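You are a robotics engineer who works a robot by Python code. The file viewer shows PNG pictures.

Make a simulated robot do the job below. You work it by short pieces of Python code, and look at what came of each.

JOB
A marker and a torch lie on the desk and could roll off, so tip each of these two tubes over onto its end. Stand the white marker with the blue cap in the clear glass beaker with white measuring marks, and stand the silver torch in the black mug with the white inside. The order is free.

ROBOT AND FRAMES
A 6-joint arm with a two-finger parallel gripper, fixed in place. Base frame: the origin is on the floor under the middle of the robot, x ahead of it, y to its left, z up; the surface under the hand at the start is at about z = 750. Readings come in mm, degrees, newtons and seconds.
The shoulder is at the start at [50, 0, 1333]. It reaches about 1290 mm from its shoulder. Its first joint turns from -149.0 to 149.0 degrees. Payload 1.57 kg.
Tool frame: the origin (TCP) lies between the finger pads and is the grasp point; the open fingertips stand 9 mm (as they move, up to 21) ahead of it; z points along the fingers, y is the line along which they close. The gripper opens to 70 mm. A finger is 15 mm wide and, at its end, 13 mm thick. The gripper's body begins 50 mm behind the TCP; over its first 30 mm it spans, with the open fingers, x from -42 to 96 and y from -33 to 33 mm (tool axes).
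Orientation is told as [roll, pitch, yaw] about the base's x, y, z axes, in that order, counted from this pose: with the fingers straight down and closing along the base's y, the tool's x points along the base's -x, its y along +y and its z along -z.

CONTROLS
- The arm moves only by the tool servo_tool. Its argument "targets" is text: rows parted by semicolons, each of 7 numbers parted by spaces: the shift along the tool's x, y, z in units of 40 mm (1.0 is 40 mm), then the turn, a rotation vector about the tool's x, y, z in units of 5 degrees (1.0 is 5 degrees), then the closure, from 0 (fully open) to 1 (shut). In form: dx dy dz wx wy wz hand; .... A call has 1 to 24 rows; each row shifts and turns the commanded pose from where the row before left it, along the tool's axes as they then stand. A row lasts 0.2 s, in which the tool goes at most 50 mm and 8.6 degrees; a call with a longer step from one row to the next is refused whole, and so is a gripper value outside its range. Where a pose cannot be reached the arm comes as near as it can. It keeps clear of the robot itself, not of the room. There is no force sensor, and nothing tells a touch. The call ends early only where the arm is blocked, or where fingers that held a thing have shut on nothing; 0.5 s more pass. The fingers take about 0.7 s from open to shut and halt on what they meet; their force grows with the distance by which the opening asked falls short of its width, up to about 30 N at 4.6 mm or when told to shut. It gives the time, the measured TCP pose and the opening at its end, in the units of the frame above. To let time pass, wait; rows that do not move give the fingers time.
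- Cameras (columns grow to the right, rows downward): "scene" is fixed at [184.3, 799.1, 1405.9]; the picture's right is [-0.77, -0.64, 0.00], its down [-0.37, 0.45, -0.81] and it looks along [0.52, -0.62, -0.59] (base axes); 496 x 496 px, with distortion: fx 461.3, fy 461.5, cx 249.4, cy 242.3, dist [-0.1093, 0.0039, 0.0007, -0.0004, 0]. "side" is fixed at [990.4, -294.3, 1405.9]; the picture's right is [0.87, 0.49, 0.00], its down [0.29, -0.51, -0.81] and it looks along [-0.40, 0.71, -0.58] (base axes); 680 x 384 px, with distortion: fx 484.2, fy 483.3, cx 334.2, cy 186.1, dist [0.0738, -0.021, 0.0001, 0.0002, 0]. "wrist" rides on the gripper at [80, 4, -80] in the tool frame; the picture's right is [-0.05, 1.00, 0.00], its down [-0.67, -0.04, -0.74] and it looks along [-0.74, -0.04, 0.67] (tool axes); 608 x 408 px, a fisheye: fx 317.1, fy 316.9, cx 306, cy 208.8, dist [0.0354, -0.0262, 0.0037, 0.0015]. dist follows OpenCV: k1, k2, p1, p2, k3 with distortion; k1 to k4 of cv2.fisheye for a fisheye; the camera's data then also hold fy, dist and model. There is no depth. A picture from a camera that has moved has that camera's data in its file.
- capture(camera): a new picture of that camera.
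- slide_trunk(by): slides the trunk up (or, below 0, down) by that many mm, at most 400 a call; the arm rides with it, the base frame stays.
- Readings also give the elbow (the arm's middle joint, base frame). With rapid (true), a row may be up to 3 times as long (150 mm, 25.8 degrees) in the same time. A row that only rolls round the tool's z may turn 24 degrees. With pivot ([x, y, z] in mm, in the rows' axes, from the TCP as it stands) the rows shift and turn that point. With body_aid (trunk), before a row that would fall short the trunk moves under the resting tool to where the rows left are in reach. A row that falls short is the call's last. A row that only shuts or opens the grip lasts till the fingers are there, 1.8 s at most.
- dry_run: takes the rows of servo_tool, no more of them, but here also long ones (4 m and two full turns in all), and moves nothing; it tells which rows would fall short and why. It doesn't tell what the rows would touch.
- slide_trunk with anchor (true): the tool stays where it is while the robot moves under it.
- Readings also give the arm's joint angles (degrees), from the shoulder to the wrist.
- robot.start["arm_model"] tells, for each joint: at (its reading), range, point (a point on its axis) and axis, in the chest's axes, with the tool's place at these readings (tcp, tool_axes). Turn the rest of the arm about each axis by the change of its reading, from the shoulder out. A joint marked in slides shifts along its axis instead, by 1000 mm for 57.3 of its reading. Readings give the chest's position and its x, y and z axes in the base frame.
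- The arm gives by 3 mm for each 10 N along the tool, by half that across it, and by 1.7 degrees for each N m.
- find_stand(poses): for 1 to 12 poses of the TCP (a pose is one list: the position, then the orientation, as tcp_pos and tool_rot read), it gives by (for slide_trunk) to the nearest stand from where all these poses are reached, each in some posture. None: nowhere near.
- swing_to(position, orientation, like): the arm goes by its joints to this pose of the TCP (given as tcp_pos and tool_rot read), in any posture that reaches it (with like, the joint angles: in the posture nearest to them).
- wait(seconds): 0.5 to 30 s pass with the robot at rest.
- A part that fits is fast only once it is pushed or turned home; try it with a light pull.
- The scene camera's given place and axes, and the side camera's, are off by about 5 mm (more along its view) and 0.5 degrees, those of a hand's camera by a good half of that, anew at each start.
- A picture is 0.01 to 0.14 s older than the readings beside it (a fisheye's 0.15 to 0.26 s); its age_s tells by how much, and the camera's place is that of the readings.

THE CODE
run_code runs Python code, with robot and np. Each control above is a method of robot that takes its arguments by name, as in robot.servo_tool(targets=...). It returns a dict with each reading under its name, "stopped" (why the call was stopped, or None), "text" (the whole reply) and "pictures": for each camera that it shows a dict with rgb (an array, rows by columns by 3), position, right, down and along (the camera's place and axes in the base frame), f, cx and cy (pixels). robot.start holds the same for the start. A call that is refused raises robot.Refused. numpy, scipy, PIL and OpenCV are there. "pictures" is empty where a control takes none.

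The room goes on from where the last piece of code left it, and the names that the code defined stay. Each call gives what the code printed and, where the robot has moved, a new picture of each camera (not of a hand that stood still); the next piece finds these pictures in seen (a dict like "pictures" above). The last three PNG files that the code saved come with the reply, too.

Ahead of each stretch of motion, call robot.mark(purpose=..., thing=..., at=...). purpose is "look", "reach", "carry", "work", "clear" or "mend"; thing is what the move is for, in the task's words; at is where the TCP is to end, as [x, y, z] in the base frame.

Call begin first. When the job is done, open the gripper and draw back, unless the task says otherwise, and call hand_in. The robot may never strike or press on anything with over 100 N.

Request:
begin()

```text
The code runs in /workdir/runs/start0.
time: 0.0
tcp_pos: [660.5, 411.6, 1146.1]
tool_rot: [0.0, 0.1, -0.1]
grip_width: 69.7
joint angles: [-34.0, 0.0, 7.2, 7.5, 0.0, -90.0, 34.0]
elbow: [578.4, 357.1, 1335.0]
trunk travel left (down, up): [-828.0, 142.0]
chest position: [-0.8, 0.9, 1332.7]
chest axes: [[1.0, -0.0002, 0.0001], [0.0002, 1.0, -0.0001], [-0.0001, 0.0001, 1.0]]
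at 0 s; pictures: scene, wrist, side
```

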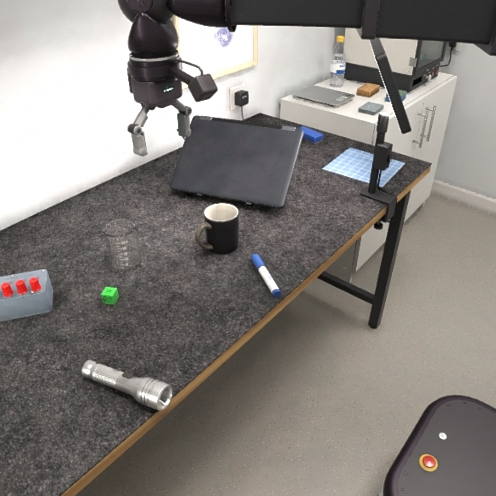

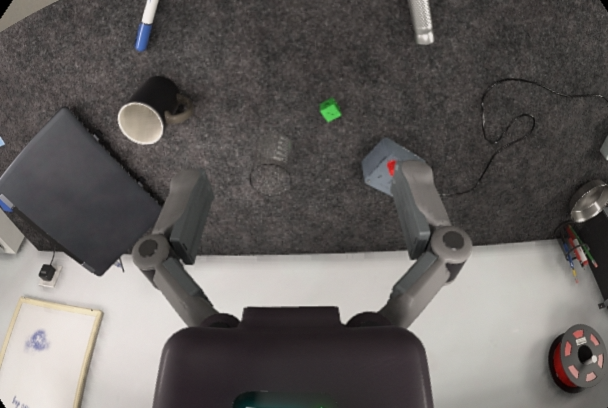

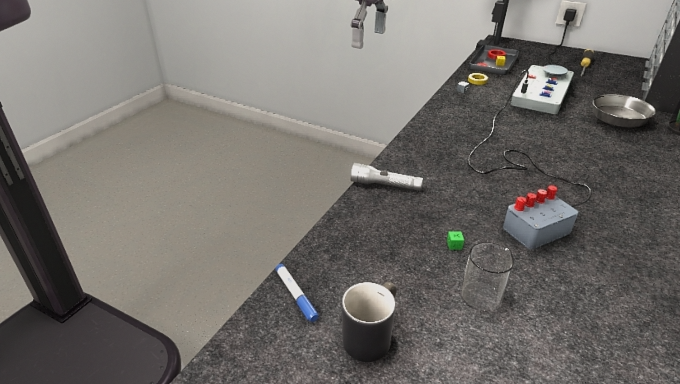

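```python
import cv2, json
from PIL import Image
print({k:v for k,v in robot.start.items() if k not in('pictures',)})
P=robot.start['pictures']
for k,v in P.items():
    print(k,{a:b for a,b in v.items() if a!='rgb'})
    im=Image.fromarray(v['rgb']); im.resize((im.width*2,im.height*2),Image.LANCZOS).save(f's_{k}.png')
```

```text
{'stopped': None, 'text': 'time: 0.0\ntcp_pos: [660.5, 411.6, 1146.1]\ntool_rot: [0.0, 0.1, -0.1]\ngrip_width: 69.7\njoint angles: [-34.0, 0.0, 7.2, 7.5, 0.0, -90.0, 34.0]\nelbow: [578.4, 357.1, 1335.0]\ntrunk travel left (down, up): [-828.0, 142.0]\nchest position: [-0.8, 0.9, 1332.7]\nchest axes: [[1.0, -0.0002, 0.0001], [0.0002, 1.0, -0.0001], [-0.0001, 0.0001, 1.0]]', 'time': 0.0, 'tcp_pos': [660.5, 411.6, 1146.1], 'tool_rot': [0.0, 0.1, -0.1], 'grip_width': 69.7, 'joint angles': [-34.0, 0.0, 7.2, 7.5, 0.0, -90.0, 34.0], 'elbow': [578.4, 357.1, 1335.0], 'trunk travel left (down, up)': [-828.0, 142.0], 'chest position': [-0.8, 0.9, 1332.7], 'chest axes': [[1.0, -0.0002, 0.0001], [0.0002, 1.0, -0.0001], [-0.0001, 0.0001, 1.0]], 'arm_model': {'at': [-34.0, 0.01, 7.2, 7.51, 0.0, -90.0, 34.01], 'range': [[-147.0, 147.0], [0.0, 0.0], [0.0, 18.0], [0.0, 18.0], [-164.0, 164.0], [-115.0, 115.0], [-172.0, 172.0]], 'point': [[50.1, -0.1, -109.8], [50.1, -0.1, 0.2], [452.8, 271.6, 0.1], [578.0, 356.1, 0.1], [578.0, 356.1, 0.1], [660.9, 412.0, 0.1], [660.9, 412.0, -64.9]], 'axis': [[-0.0001, 0.0001, -1.0], [0.0, 0.0, 0.0], [0.829, 0.5592, 0.0], [0.829, 0.5592, 0.0], [0.829, 0.5592, 0.0], [0.5592, -0.829, -0.0001], [-0.0001, 0.0, -1.0]], 'slides': [False, False, True, True, False, False, False], 'tcp': [660.9, 412.0, -186.0], 'tool_axes': [[-1.0, 0.0002, 0.0001], [0.0002, 1.0, 0.0], [-0.0001, 0.0, -1.0]]}}
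scene {'position': array([ 184.3,  799.1, 1405.9]), 'right': array([-0.7687, -0.6396,  0.    ]), 'down': array([-0.3743,  0.4499, -0.8108]), 'along': array([ 0.5186, -0.6233, -0.5853]), 'f': 461.3, 'cx': 249.4, 'cy': 242.3, 'fy': 461.5, 'dist': array([-0.1093,  0.0039,  0.0007, -0.0004,  0.    ]), 'model': 'radial', 'age_s': 0.045}
wrist {'position': array([ 580.2,  416. , 1224.6]), 'right': array([ 5.460e-02,  9.986e-01, -3.000e-04]), 'down': array([ 0.6666, -0.0362,  0.7446]), 'along': array([ 0.7434, -0.0407, -0.6676]), 'f': 317.1, 'cx': 306.0, 'cy': 208.8, 'fy': 316.9, 'dist': array([ 0.0354, -0.0262,  0.0037,  0.0015]), 'model': 'fisheye', 'age_s': 0.193}
side {'position': array([ 990.4, -294.3, 1405.9]), 'right': array([0.8714, 0.4906, 0.    ]), 'down': array([ 0.287 , -0.5098, -0.811 ]), 'along': array([-0.3979,  0.7067, -0.585 ]), 'f': 484.2, 'cx': 334.2, 'cy': 186.1, 'fy': 483.3, 'dist': array([ 0.0738, -0.021 ,  0.0001,  0.0002,  0.    ]), 'model': 'radial', 'age_s': 0.051}
at 0 s; pictures: s_scene.png, s_wrist.png, s_side.png
```

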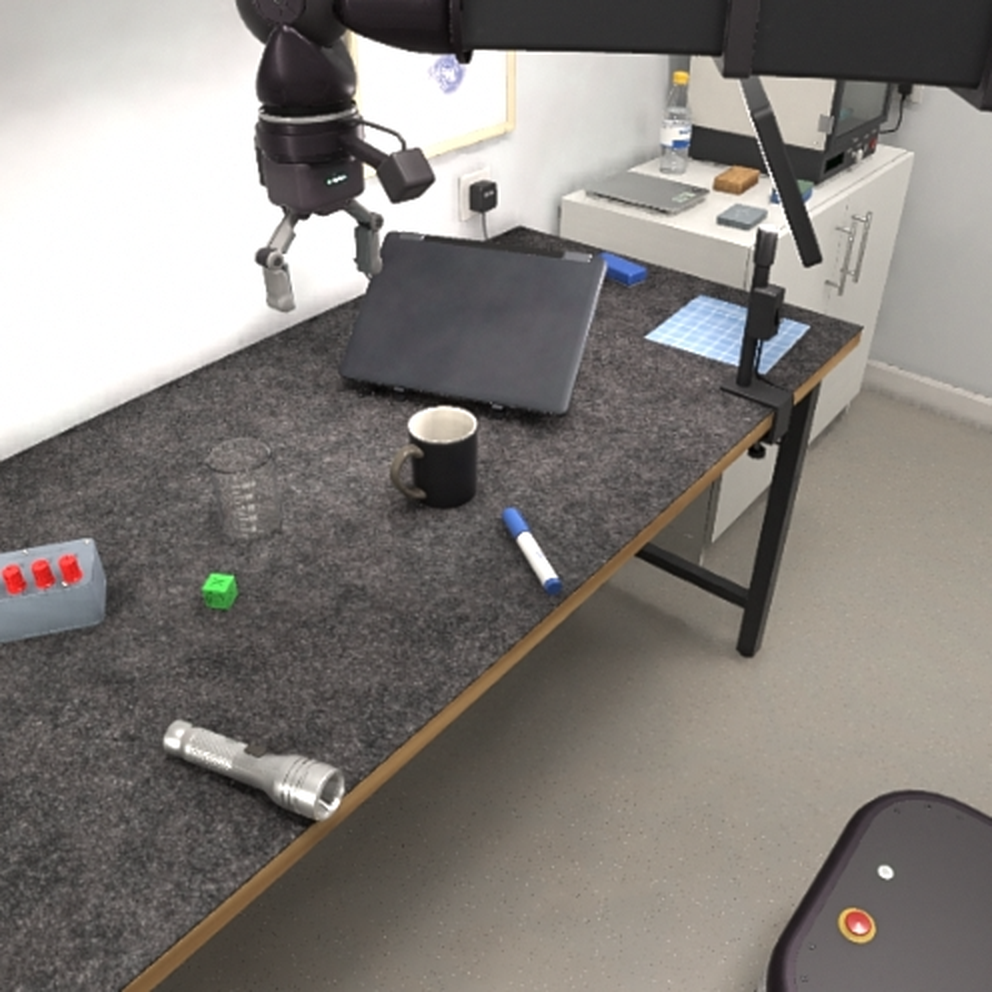

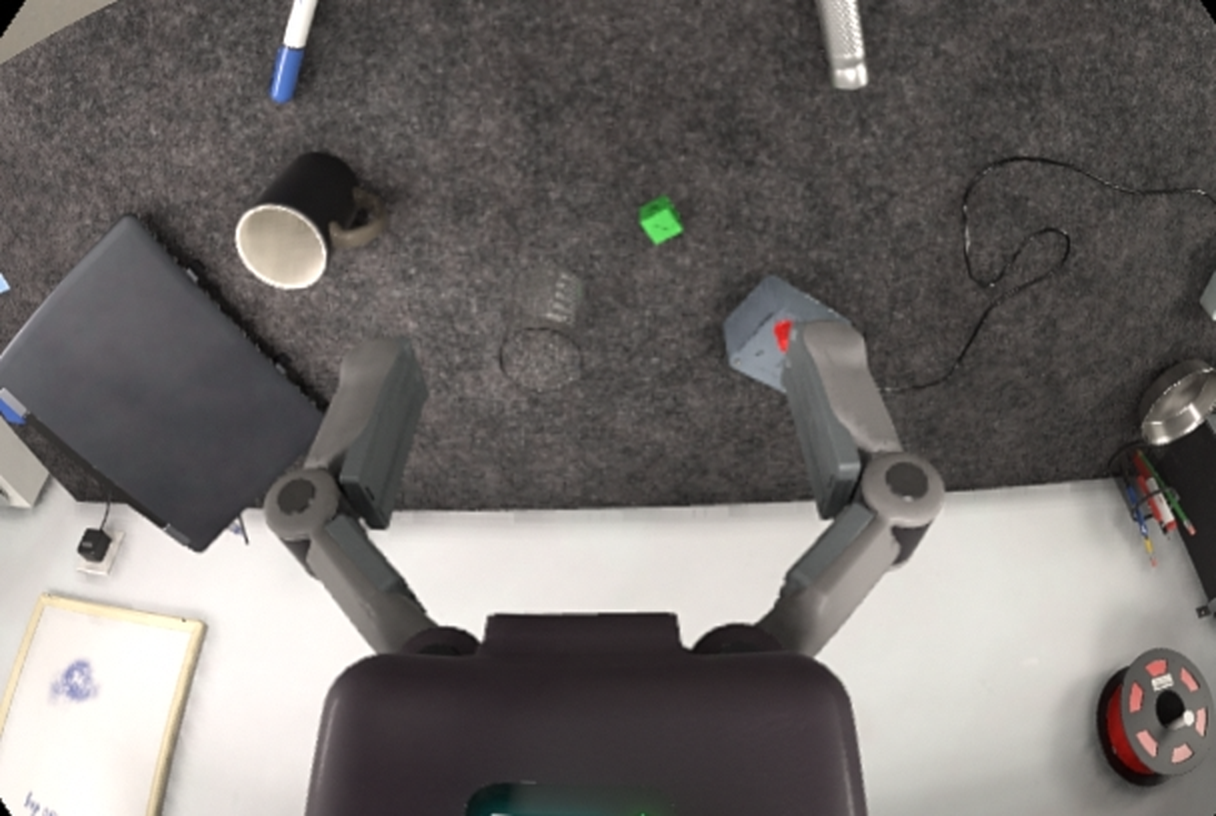

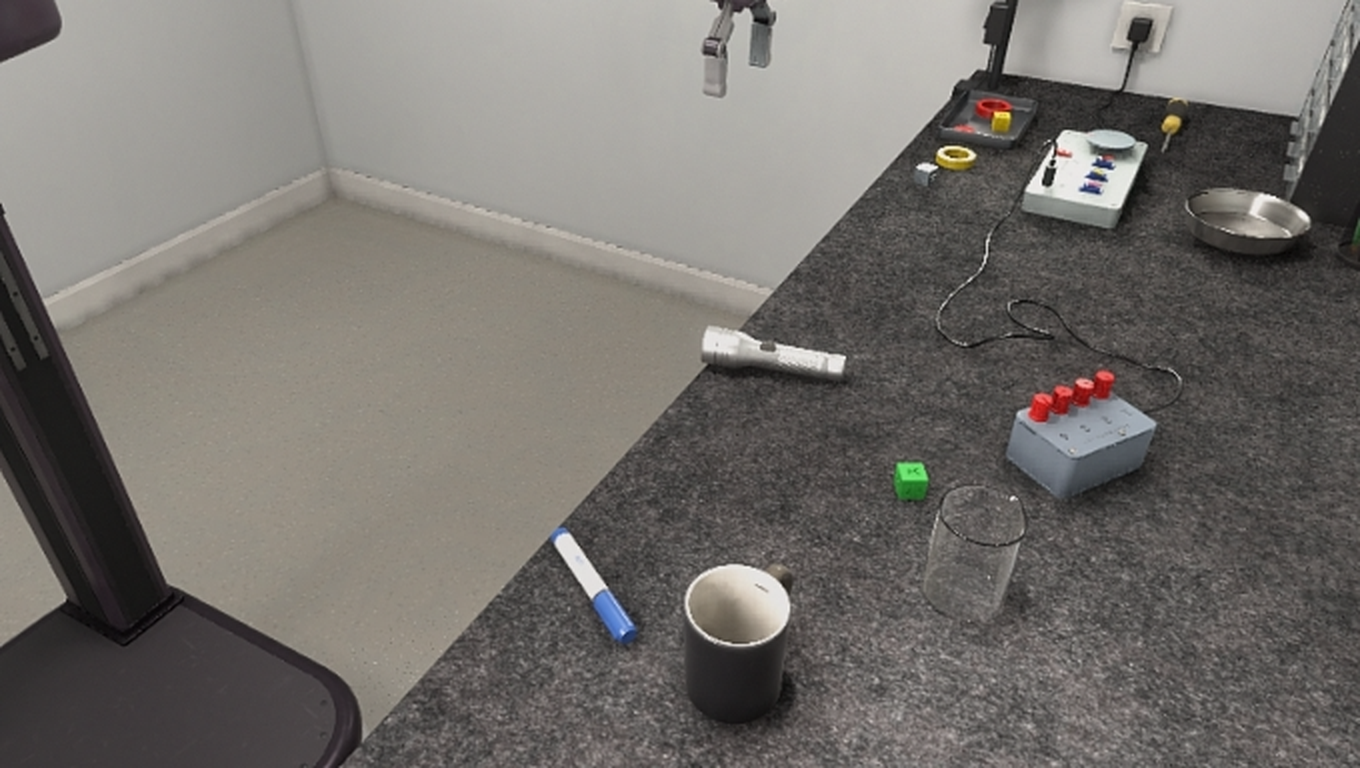

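```python
from scipy.spatial.transform import Rotation as Rot
from scipy.optimize import least_squares
from PIL import ImageDraw
def Rcam(c):
    M=np.array([c['right'],c['down'],c['along']],float); U,S,V=np.linalg.svd(M); return U@V
def Kc(c): return np.array([[c['f'],0,c['cx']],[0,c.get('fy',c['f']),c['cy']],[0,0,1.]])
def ray(c,u,v):
    p=np.array([[[u,v]]],float)
    if c['model']=='fisheye': n=cv2.fisheye.undistortPoints(p,Kc(c),np.array(c['dist'],float))[0,0]
    else: n=cv2.undistortPoints(p,Kc(c),np.array(c['dist'],float))[0,0]
    d=Rcam(c).T@np.array([n[0],n[1],1]); return np.array(c['position'],float),d/np.linalg.norm(d)
def proj(c,X):
    X=np.atleast_2d(np.array(X,float)); Y=(X-np.array(c['position']))@Rcam(c).T
    if c['model']=='fisheye':
        r=np.hypot(Y[:,0],Y[:,1]); th=np.arctan2(r,Y[:,2]); k=c['dist']
        td=th*(1+k[0]*th**2+k[1]*th**4+k[2]*th**6+k[3]*th**8)
        return np.c_[c['cx']+c['f']*td*Y[:,0]/np.maximum(r,1e-9), c['cy']+c['fy']*td*Y[:,1]/np.maximum(r,1e-9)]
    return cv2.projectPoints(Y.reshape(-1,1,3),np.zeros(3),np.zeros(3),Kc(c),np.array(c['dist'],float))[0].reshape(-1,2)
def onz(c,u,v,z):
    o,d=ray(c,u,v); return o+d*(z-o[2])/d[2]
def tri(obs):
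    A=np.zeros((3,3));b=np.zeros(3);rs=[]
    for c,u,v in obs:
        o,d=ray(c,u,v);M=np.eye(3)-np.outer(d,d);A+=M;b+=M@o;rs.append((o,M))
    X=np.linalg.solve(A,b); return X,[round(float(np.linalg.norm(M@(X-o))),1) for o,M in rs]
def crop(c,x0,y0,x1,y1,s=8,gamma=1.0,lines=None,tick=10):
    a=c['rgb'][y0:y1,x0:x1]
    a=(255*(a/255.)**gamma).astype(np.uint8)
    im=Image.fromarray(a).resize(((x1-x0)*s,(y1-y0)*s),Image.BICUBIC); d=ImageDraw.Draw(im)
    for x in range((x0//tick+1)*tick,x1,tick):
        X=(x-x0+.5)*s; d.line([X,0,X,6],fill='yellow'); d.text((X-8,7),str(x),fill='yellow')
    for y in range((y0//tick+1)*tick,y1,tick):
        Y=(y-y0+.5)*s; d.line([0,Y,6,Y],fill='yellow'); d.text((8,Y-5),str(y),fill='yellow')
    for L,col in (lines or []):
        q=(proj(c,L)-[x0,y0]+.5)*s
        if len(q)==1: d.ellipse([q[0,0]-2,q[0,1]-2,q[0,0]+2,q[0,1]+2],fill=col)
        else: d.line([tuple(p) for p in q],fill=col,width=1)
    return im
def hcat(ims,name):
    W=sum(i.width for i in ims);H=max(i.height for i in ims);o=Image.new('RGB',(W,H));x=0
    for i in ims:o.paste(i,(x,0));x+=i.width
    o.save(name)
sc,sd,wr=P['scene'],P['side'],P['wrist']
hcat([crop(sc,70,340,190,420,7),crop(sd,340,150,440,210,7)],'a.png')
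hcat([crop(sc,235,240,295,310,9),crop(sd,265,255,330,330,9),crop(wr,120,0,170,65,8)],'b.png')
hcat([crop(sc,90,205,160,285,8,.7),crop(sd,450,230,525,320,8,.7),crop(wr,240,120,305,205,7,.7)],'c.png')
```

```text
at 0 s; pictures: a.png, b.png, c.png
```

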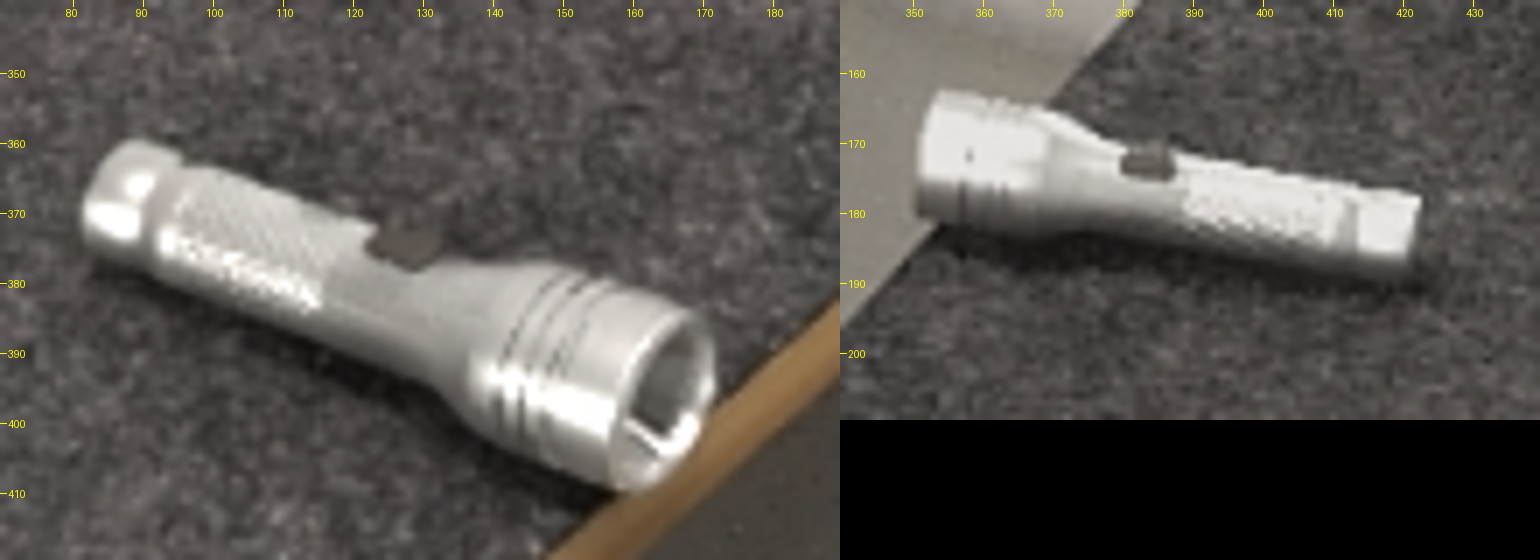

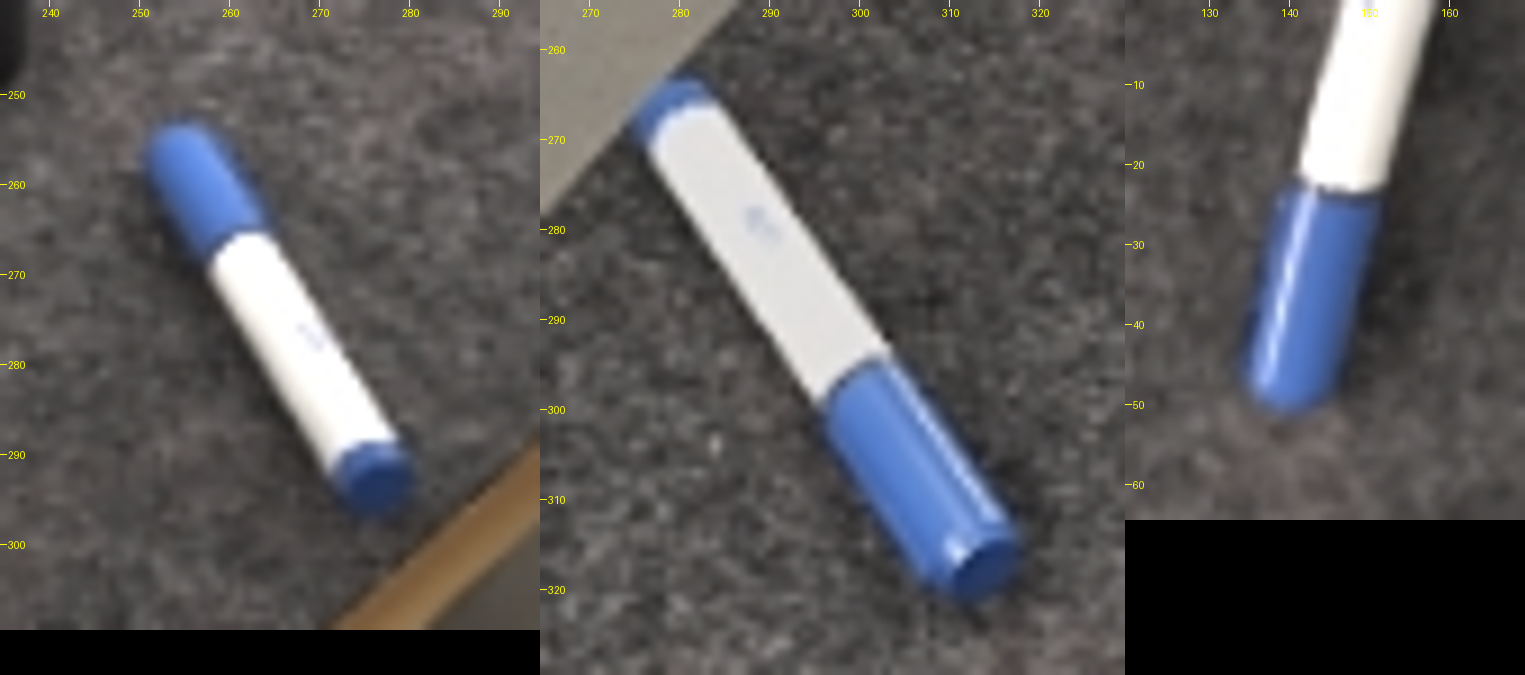

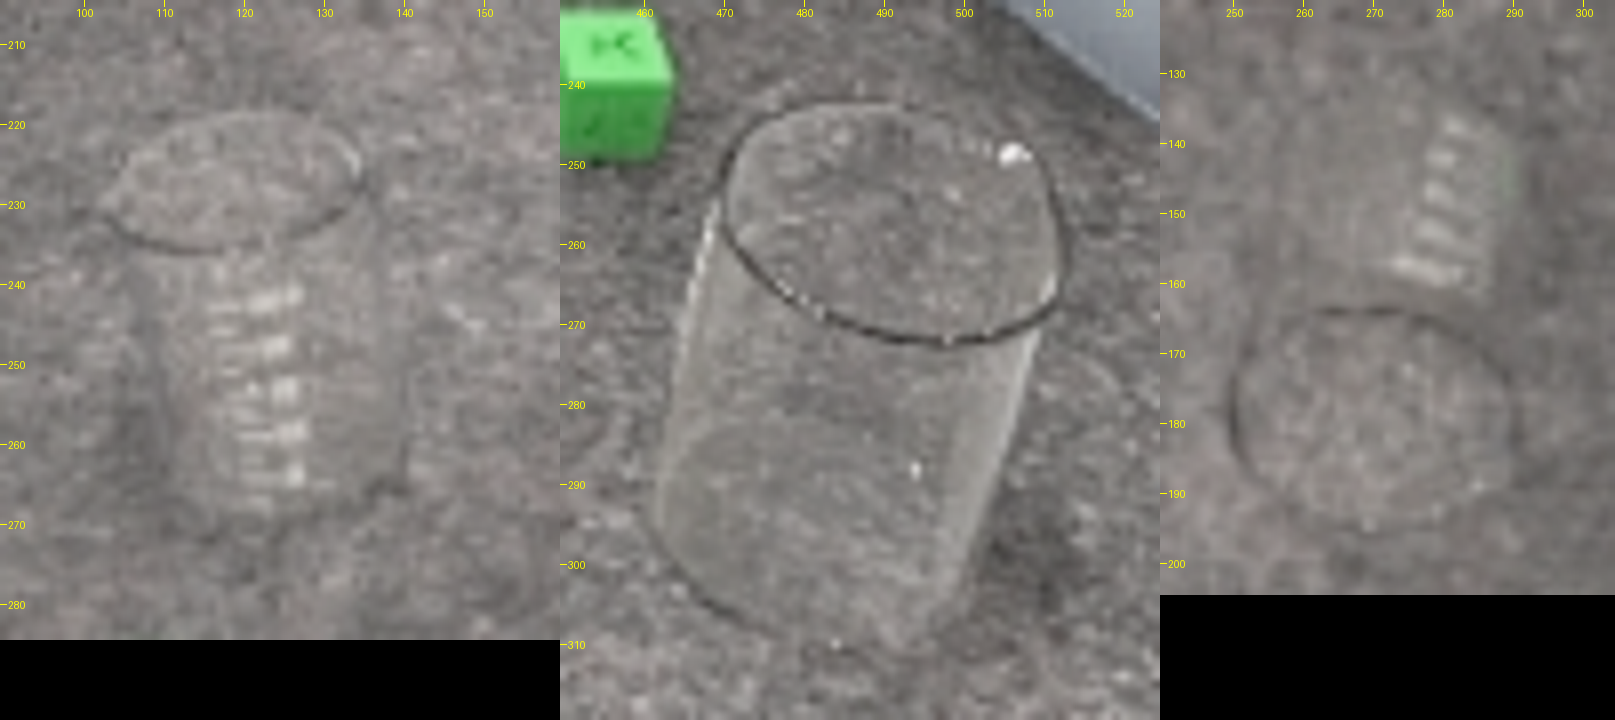

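```python
hcat([crop(sc,190,195,250,260,8,.7),crop(sd,335,275,405,365,7,.7),crop(wr,110,70,200,150,6,.7)],'a.png')
hcat([crop(sc,95,278,130,313,12),crop(sd,438,222,473,257,12),crop(wr,313,92,348,127,12),crop(wr,400,15,440,55,10)],'b.png')
hcat([crop(sc,120,95,200,165,9),crop(sd,340,0,400,60,10)],'c.png')
print('cube',tri([(sc,110,295.5),(sd,455.3,240.3),(wr,330.3,110)]))
print('mug rim',tri([(sc,220.8,211.8),(sd,368.5,302),(wr,140.5,122.7)]))
print('beaker rim',tri([(sc,119,227),(sd,491,257),(wr,270,179)]))
print('marker cap',tri([(sc,254.5,256.5),(sd,313.3,317.5),(wr,139.5,47.5)]))
print('marker junction',tri([(sc,261.8,268),(sd,299,296.5),(wr,145.8,21.5)]))
print('marker end',tri([(sc,276.3,293.5),(sd,278.3,266.5)]))
print('torch head',tri([(sc,164,396.7),(sd,353,171.5)]))
print('torch tail',tri([(sc,86,367),(sd,421.5,183),(wr,425,41)]))
print('button',tri([(sc,127,374.5),(sd,383.3,172)]))
```

```text
cube (array([851.01954457, 442.43892925, 763.76485949]), [3.9, 3.3, 1.1])
mug rim (array([799.19129065, 154.44926675, 845.90184183]), [5.7, 3.1, 3.2])
beaker rim (array([931.08597911, 339.53974646, 844.44833336]), [6.0, 2.7, 3.3])
marker cap (array([705.7291294 , 147.30436598, 761.48766873]), [4.7, 3.2, 2.0])
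marker junction (array([664.2796102 , 171.95679002, 764.72410986]), [5.1, 5.1, 1.3])
marker end (array([591.81235404, 214.31514018, 762.70245016]), [5.1, 5.1])
torch head (array([573.50235865, 541.39024566, 776.0409827 ]), [3.2, 3.2])
torch tail (array([726.27494342, 585.64736894, 768.81944296]), [4.6, 3.8, 1.7])
button (array([643.37861068, 557.23704832, 789.19603612]), [4.1, 4.1])
at 0 s; pictures: a.png, b.png, c.png
```

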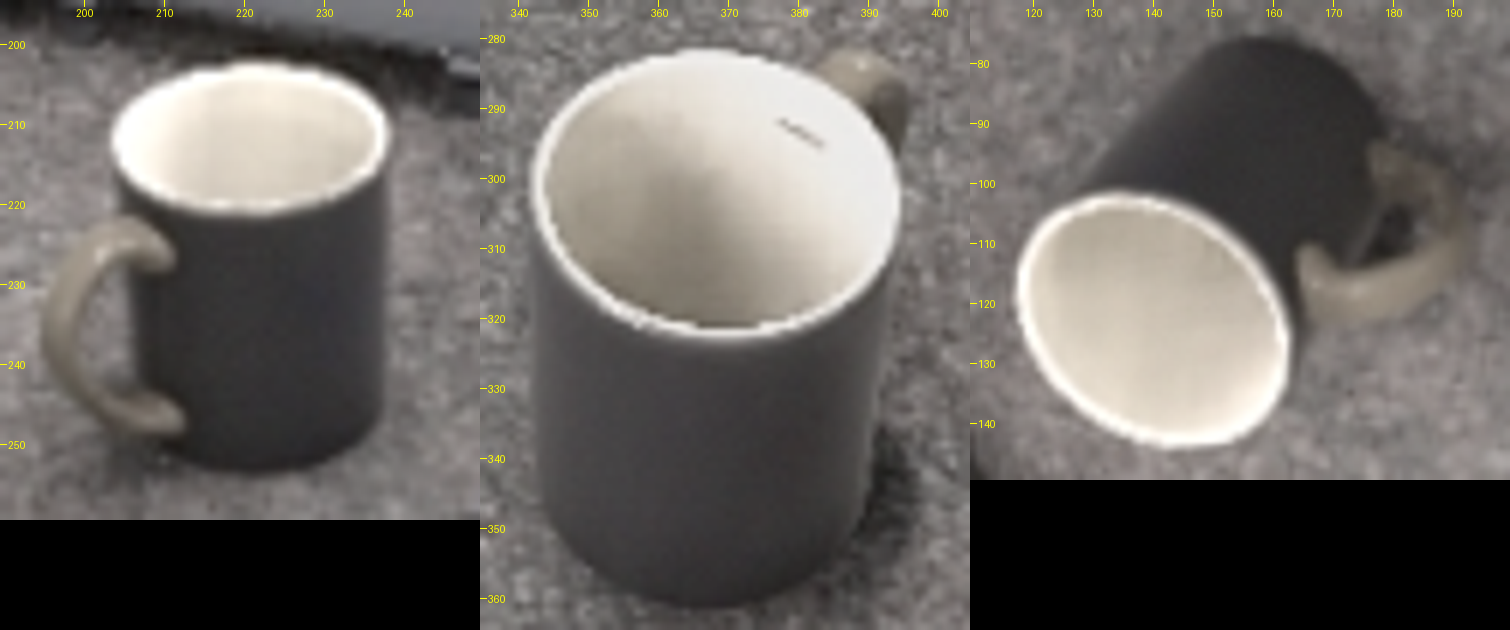

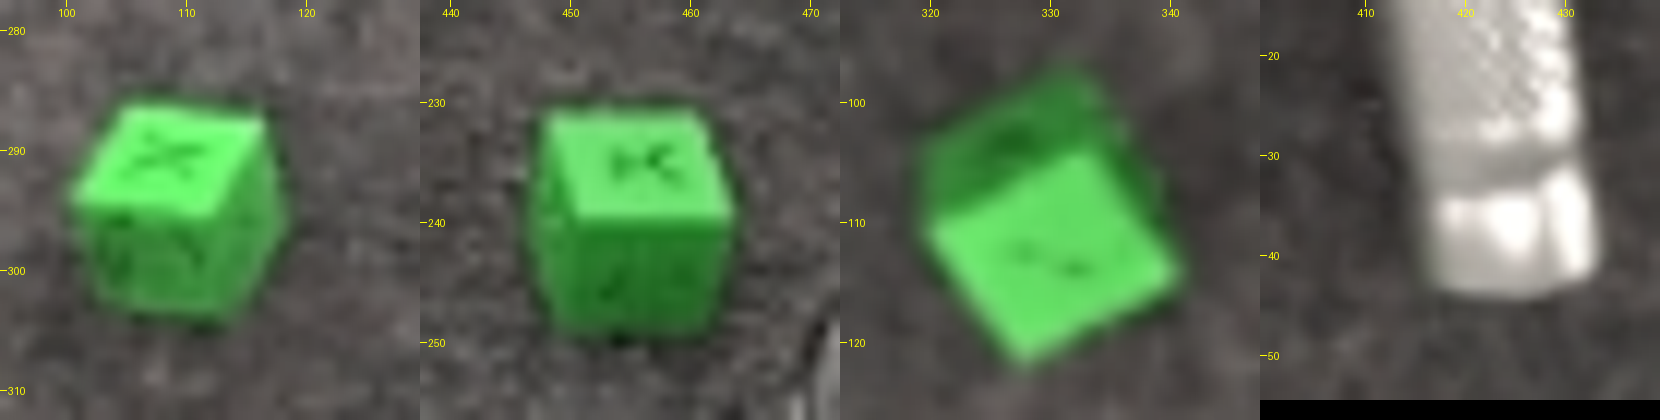

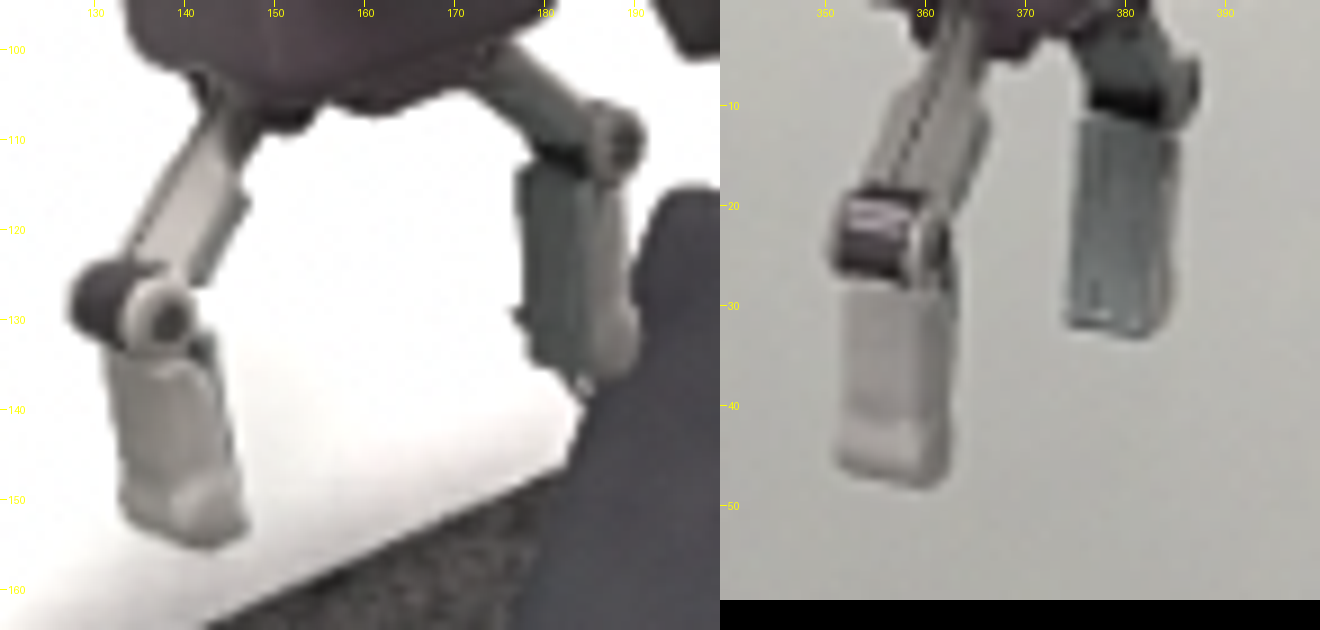

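```python
def adj(c,p):
    c2=dict(c); R=Rcam(c)@Rot.from_rotvec(np.radians(p[3:6])).as_matrix().T
    c2['position']=np.array(c['position'])+p[:3]; c2['right'],c2['down'],c2['along']=R; return c2
def rimpts(c,box,cen,thr):
    g=cv2.cvtColor(c['rgb'],cv2.COLOR_RGB2GRAY).astype(np.float32); out=[]
    from scipy.ndimage import map_coordinates
    for a in np.radians(np.arange(0,360,15)):
        r=np.arange(box,5,-.1); v=map_coordinates(g,[cen[1]+r*np.sin(a),cen[0]+r*np.cos(a)],order=1)
        i=np.argmax(v>thr); out.append([cen[0]+r[i]*np.cos(a),cen[1]+r[i]*np.sin(a)])
    return np.array(out)
rim={'scene':rimpts(sc,20,(220.8,211.8),150),'side':rimpts(sd,29,(368.5,302),150),'wrist':rimpts(wr,27,(140.5,122.7),150)}
pts={
'c1':{'scene':(104.8,286.2),'side':(463.7,239.7),'wrist':(327.8,122)},
'c2':{'scene':(116.7,287.5),'side':(450.6,239.7),'wrist':(319.5,110.7)},
'c3':{'scene':(112.2,295.6),'side':(447.6,230.8),'wrist':(332.8,103.5)},
'c4':{'scene':(100.2,294.2),'side':(460.5,230.8),'wrist':(341.2,114.5)},
'mcap':{'scene':(254.5,256.5),'side':(313.5,317.7),'wrist':(139.5,47.8)},
'mend':{'scene':(276.3,293.5),'side':(278.5,266.8)},
'mlogo':{'scene':(269,276.7),'side':(289,279.3)},
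'thead':{'scene':(164,396.7),'side':(353,171.7)},
'ttail':{'scene':(86,367),'side':(421.3,183),'wrist':(425,42)},
'btn':{'scene':(127,374.5),'side':(383.3,172)},
}
names=list(pts); X0=np.array([tri([(P[k],*uv) for k,uv in pts[n].items()])[0] for n in names])
for n,x in zip(names,X0): print(n,x.round(1),tri([(P[k],*uv) for k,uv in pts[n].items()])[1])
T=np.array([660.5,411.6,1146.1])
def fbox(sy):
    L=[]
    for z in(-9,20):
        L.append((np.array([T+[x,sy*y,z] for x,y in[(-7.5,35),(7.5,35),(7.5,48),(-7.5,48),(-7.5,35)]]),'red'))
    return L
hcat([crop(sc,120,95,200,165,9,lines=fbox(1)+fbox(-1)),crop(sd,340,0,400,60,10,lines=fbox(1)+fbox(-1))],'c.png')
crop(wr,120,140,490,300,4,lines=fbox(1)+fbox(-1)).save('b.png')
```

```text
c1 [867.6 438.3 776.3] [5.8, 4.0, 2.2]
c2 [845.5 425.  776.5] [5.3, 3.3, 2.1]
c3 [832.3 446.5 777. ] [5.0, 3.3, 2.0]
c4 [854.1 460.1 776.6] [5.5, 3.6, 2.1]
mcap [706.1 147.1 761.3] [4.5, 3.1, 1.9]
mend [592.2 214.1 762.3] [5.0, 5.0]
mlogo [630.9 190.4 771.4] [4.2, 4.2]
thead [573.7 541.2 775.7] [3.2, 3.2]
ttail [726.7 585.5 769. ] [4.4, 4.5, 2.0]
btn [643.4 557.2 789.2] [4.1, 4.1]
at 0 s; pictures: c.png, b.png
```

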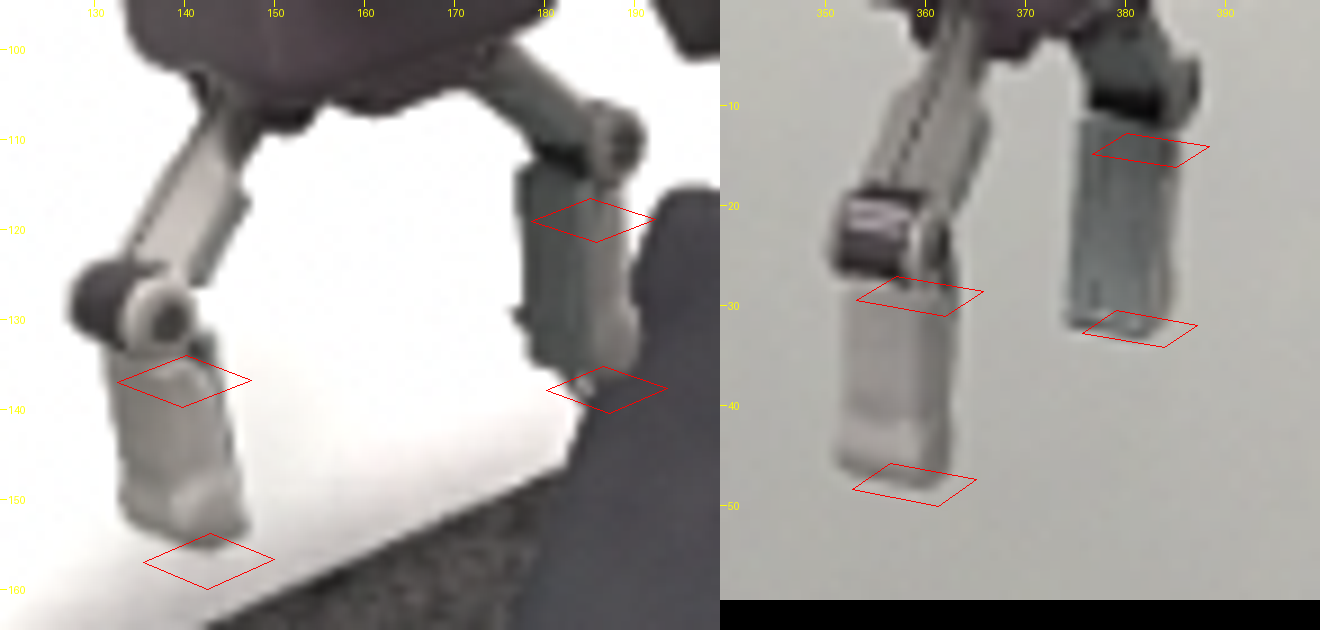

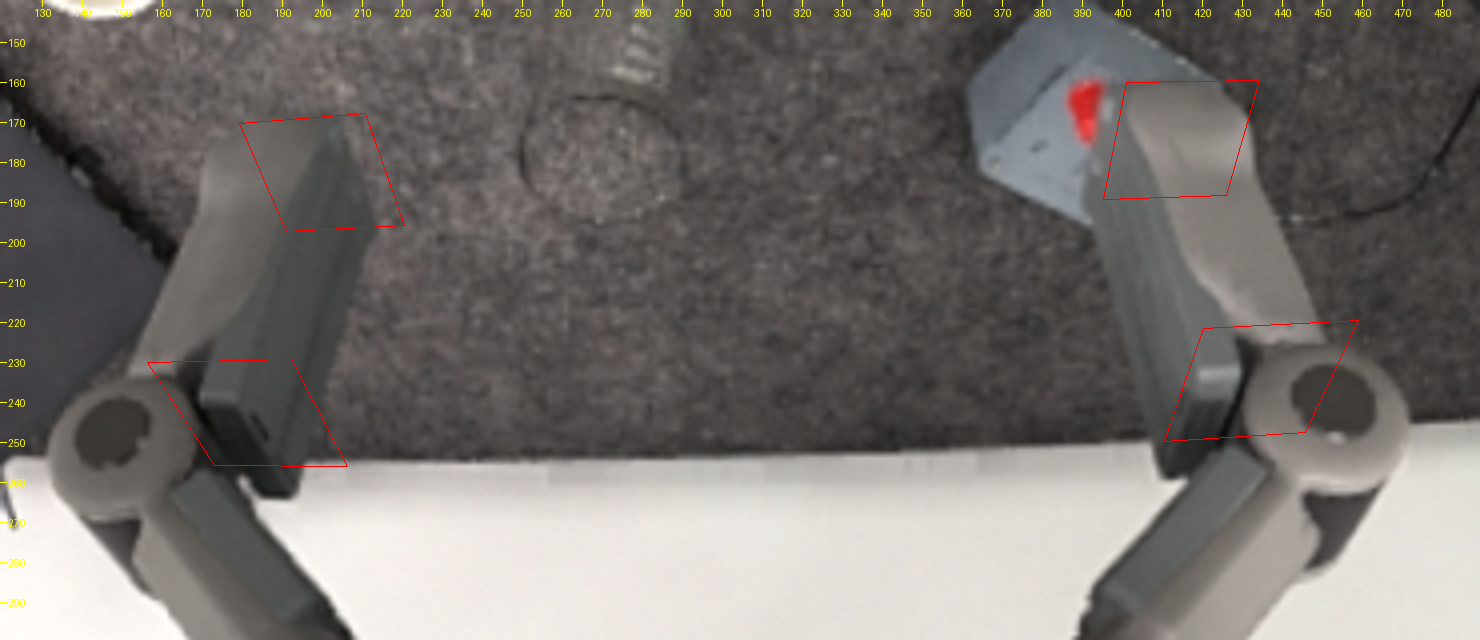

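```python
R0=np.diag([-1.,1,-1])
def Rtool(rpy): return Rot.from_euler('xyz',rpy,degrees=True).as_matrix()@R0
def rpy_of(R): return Rot.from_matrix(R@R0.T).as_euler('xyz',degrees=True)
frames={0:dict(P=P,T=np.array(robot.start['tcp_pos']),R=Rtool(robot.start['tool_rot']))}
print('wrist cam in tool',frames[0]['R'].T@(wr['position']-T))
def camadj(fr,k,cp):
    c=fr['P'][k]; p=cp[k]
    if k=='wrist': p=np.r_[fr['R']@p[:3],fr['R']@p[3:]]
    return adj(c,p)
obs=[(0,k,n,uv,0.4 if n[0]=='c' else 0.7) for n in pts for k,uv in pts[n].items()]
# tool points: name -> prior (x,y,z), sigma ; observed with signs
tp={'kn':([8.5,46,-25],[1.5,5,5]),'pt':([7.5,35,9],[.7,.7,1.]),'pb':([7.5,35,-23],[.7,.7,4])}
tobs=[(0,'wrist','kn',1,-1,(147.3,247.7),.6),(0,'wrist','kn',1,1,(452.7,239),.6),
(0,'wrist','pb',1,-1,(178.5,238),1.5),(0,'wrist','pb',1,1,(419,231),1.5),(0,'wrist','pb',-1,-1,(193.5,263.5),1.5),(0,'wrist','pb',-1,1,(409.5,258.5),1.5),
(0,'wrist','pt',1,-1,(204.5,168),1.5),(0,'wrist','pt',1,1,(397,161),1.5),(0,'wrist','pt',-1,-1,(213.5,194),2),(0,'wrist','pt',-1,1,(391,187),2),
(0,'scene','kn',1,1,(138.2,130),.5),(0,'scene','kn',1,-1,(188.5,110.2),.5),(0,'side','kn',-1,-1,(361,23.8),.7),(0,'side','kn',-1,1,(386.3,8.3),.7),
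(0,'side','pt',1,1,(374,32.2),.7),(0,'side','pt',-1,1,(382.3,33.4),.7),(0,'scene','pt',-1,-1,(178.3,135.3),.8)]
rims=[(0,k,rim[k]) for k in rim]
def bundle():
    names=sorted({o[2] for o in obs}); tn=list(tp)
    X0=[tri([(frames[o[0]]['P'][o[1]],*o[3]) for o in obs if o[2]==n])[0] for n in names]
    x0=np.r_[np.zeros(18),np.ravel(X0),np.ravel([tp[n][0] for n in tn]),799,154,846,39]
    def un(x):
        cp={'scene':x[:6],'side':x[6:12],'wrist':x[12:18]}; i=18+3*len(names)
        return cp,dict(zip(names,x[18:i].reshape(-1,3))),dict(zip(tn,x[i:-4].reshape(-1,3))),x[-4:]
    def res(x):
        cp,X,TP,m=un(x); r=[]; C={(f,k):camadj(frames[f],k,cp) for f in frames for k in frames[f]['P']}
        for k in cp:
            s=.6 if k=='wrist' else 1; r+=list(cp[k][:3]/(4*s))+list(cp[k][3:]/(.35*s))
        for f,k,n,uv,s in obs: r+=list((proj(C[f,k],X[n])[0]-uv)/s)
        for n in tn: r+=list((TP[n]-tp[n][0])/tp[n][1])
        for f,k,n,sx,sy,uv,s in tobs: r+=list((proj(C[f,k],frames[f]['T']+frames[f]['R']@(TP[n]*[sx,sy,1]))[0]-uv)/s)
        for f,k,q in rims:
            r+=[(np.linalg.norm(onz(C[f,k],u,v,m[2])[:2]-m[:2])-m[3])/1.2 for u,v in q]
        return np.array(r)
    s=least_squares(res,x0,loss='soft_l1'); sg=np.sqrt(np.diag(np.linalg.inv(s.jac.T@s.jac)))
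    print('cost',s.cost,len(s.fun)); return un(s.x),un(sg)
(cp,X,TP,mug),sg=bundle()
np.set_printoptions(precision=2,suppress=True)
print(cp);print(X);print(TP,mug);print(sg[1]['mcap'],sg[3])
S,D,W=[camadj(frames[0],k,cp) for k in('scene','side','wrist')]
def circ(c,r,ax=(0,0,1)):
    ax=np.array(ax,float);ax/=np.linalg.norm(ax);u=np.cross(ax,[1,0,0] if abs(ax[0])<.7 else [0,0,1]);u/=np.linalg.norm(u);v=np.cross(ax,u);a=np.linspace(0,2*np.pi,40)
    return np.array(c)+r*(np.outer(np.cos(a),u)+np.outer(np.sin(a),v))
print('beaker',tri([(S,119.5,227),(D,490.7,257),(W,270,179)]))
for c,uvs in((S,[(280,299.5),(330,259),(172,398.5),(63,495)]),(D,[(275.5,267),(370,165),(173,383)])):
    print([onz(c,u,v,751) for u,v in uvs])
```

```text
wrist cam in tool [ 80.4444431    4.25984343 -78.35971738]
cost 12.242150760485718 185
{'scene': array([ 0.31, -0.27, -3.12,  0.12,  0.12, -0.3 ]), 'side': array([ 1.15,  0.41, -1.03,  0.03, -0.11, -0.15]), 'wrist': array([-0.73,  2.37, -0.25,  0.03,  0.08, -0.1 ])}
{'btn': array([644.44, 558.01, 785.53]), 'c1': array([868.79, 439.23, 772.66]), 'c2': array([846.54, 426.  , 772.77]), 'c3': array([833.37, 447.58, 773.3 ]), 'c4': array([855.19, 461.16, 772.89]), 'mcap': array([706.1 , 147.67, 756.98]), 'mend': array([590.67, 215.89, 757.6 ]), 'mlogo': array([629.43, 192.13, 766.64]), 'thead': array([574.2 , 542.32, 771.93]), 'ttail': array([727.69, 587.28, 765.62])}
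{'kn': array([  8.49,  45.29, -28.38]), 'pt': array([ 6.98, 35.4 ,  9.  ]), 'pb': array([  7.35,  36.07, -23.93])} [799.7  154.06 843.75  39.04]
[1.7  1.69 2.48] [1.44 1.43 1.87 0.22]
beaker (array([931.75, 339.6 , 841.02]), [0.8, 0.8, 0.9])
[array([578.98, 220.53, 751.  ]), array([570.35,  38.65, 751.  ]), array([573.97, 527.42, 751.  ]), array([571.96, 742.82, 751.  ])]
[array([581.21, 217.44, 751.  ]), array([583.76, 617.22, 751.  ]), array([585.52, -46.74, 751.  ])]
at 0 s; pictures: none, as the robot has not moved
```

```python
def tube(a,b,prof,col='red'):
    a=np.array(a);b=np.array(b);d=(b-a)/np.linalg.norm(b-a)
    return [(circ(a+s*d,r,d),col) for s,r in prof]
Lm=np.linalg.norm(X['mcap']-X['mend']);Lt=np.linalg.norm(X['thead']-X['ttail']);print(Lm,Lt)
LM=tube(X['mend'],X['mcap'],[(0,8.5),(40,9),(87,9.5),(Lm-5,9),(Lm,7)])
LT=tube(X['thead'],X['ttail'],[(0,22),(35,22),(58,13.5),(110,13.5),(Lt,13.5)])
LB=[(circ([931.7,339.6,841],35),'red'),(circ([931,339,749],34),'red')]
LG=[(circ([799.7,154,843.7],39),'red'),(circ([799.7,154,843.7],35.5),'cyan'),(circ([799.7,154,749],38),'red')]
hcat([crop(S,70,340,190,420,5,lines=LT),crop(D,340,150,440,210,6,lines=LT),crop(S,245,245,290,305,7,lines=LM),crop(D,270,255,325,330,6,lines=LM)],'a.png')
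hcat([crop(S,90,205,160,285,8,.7,lines=LB),crop(D,450,230,525,320,8,.7,lines=LB),crop(W,240,120,305,205,7,.7,lines=LB)],'b.png')
hcat([crop(S,190,195,250,260,8,.7,lines=LG),crop(D,335,275,405,365,7,.7,lines=LG),crop(W,110,70,200,150,6,.7,lines=LG)],'c.png')
print(robot.dry_run(targets='0 0 1 0 0 0 0;0 0 1 0 0 0 0;0 0 1 0 0 0 0;0 0 6 0 0 0 0')['text'])
print(robot.find_stand(poses=[[660,411,780,0,0,0],[660,411,1000,0,0,0]]))
```

```text
134.08595119222565 160.0679786550518
would fall short: row 1, 2, 3, 4 (row 1: the arm can't take that pose from this posture; short by 39.0 mm and 0.0 degrees; no clear posture reaches the last pose from here; with body_aid the robot looks for a place from which the rows are in reach)
{'stopped': None, 'text': 'by: None', 'by': None, 'pictures': {}}
at 0 s; pictures: scene, wrist, side, a.png, b.png, c.png
```

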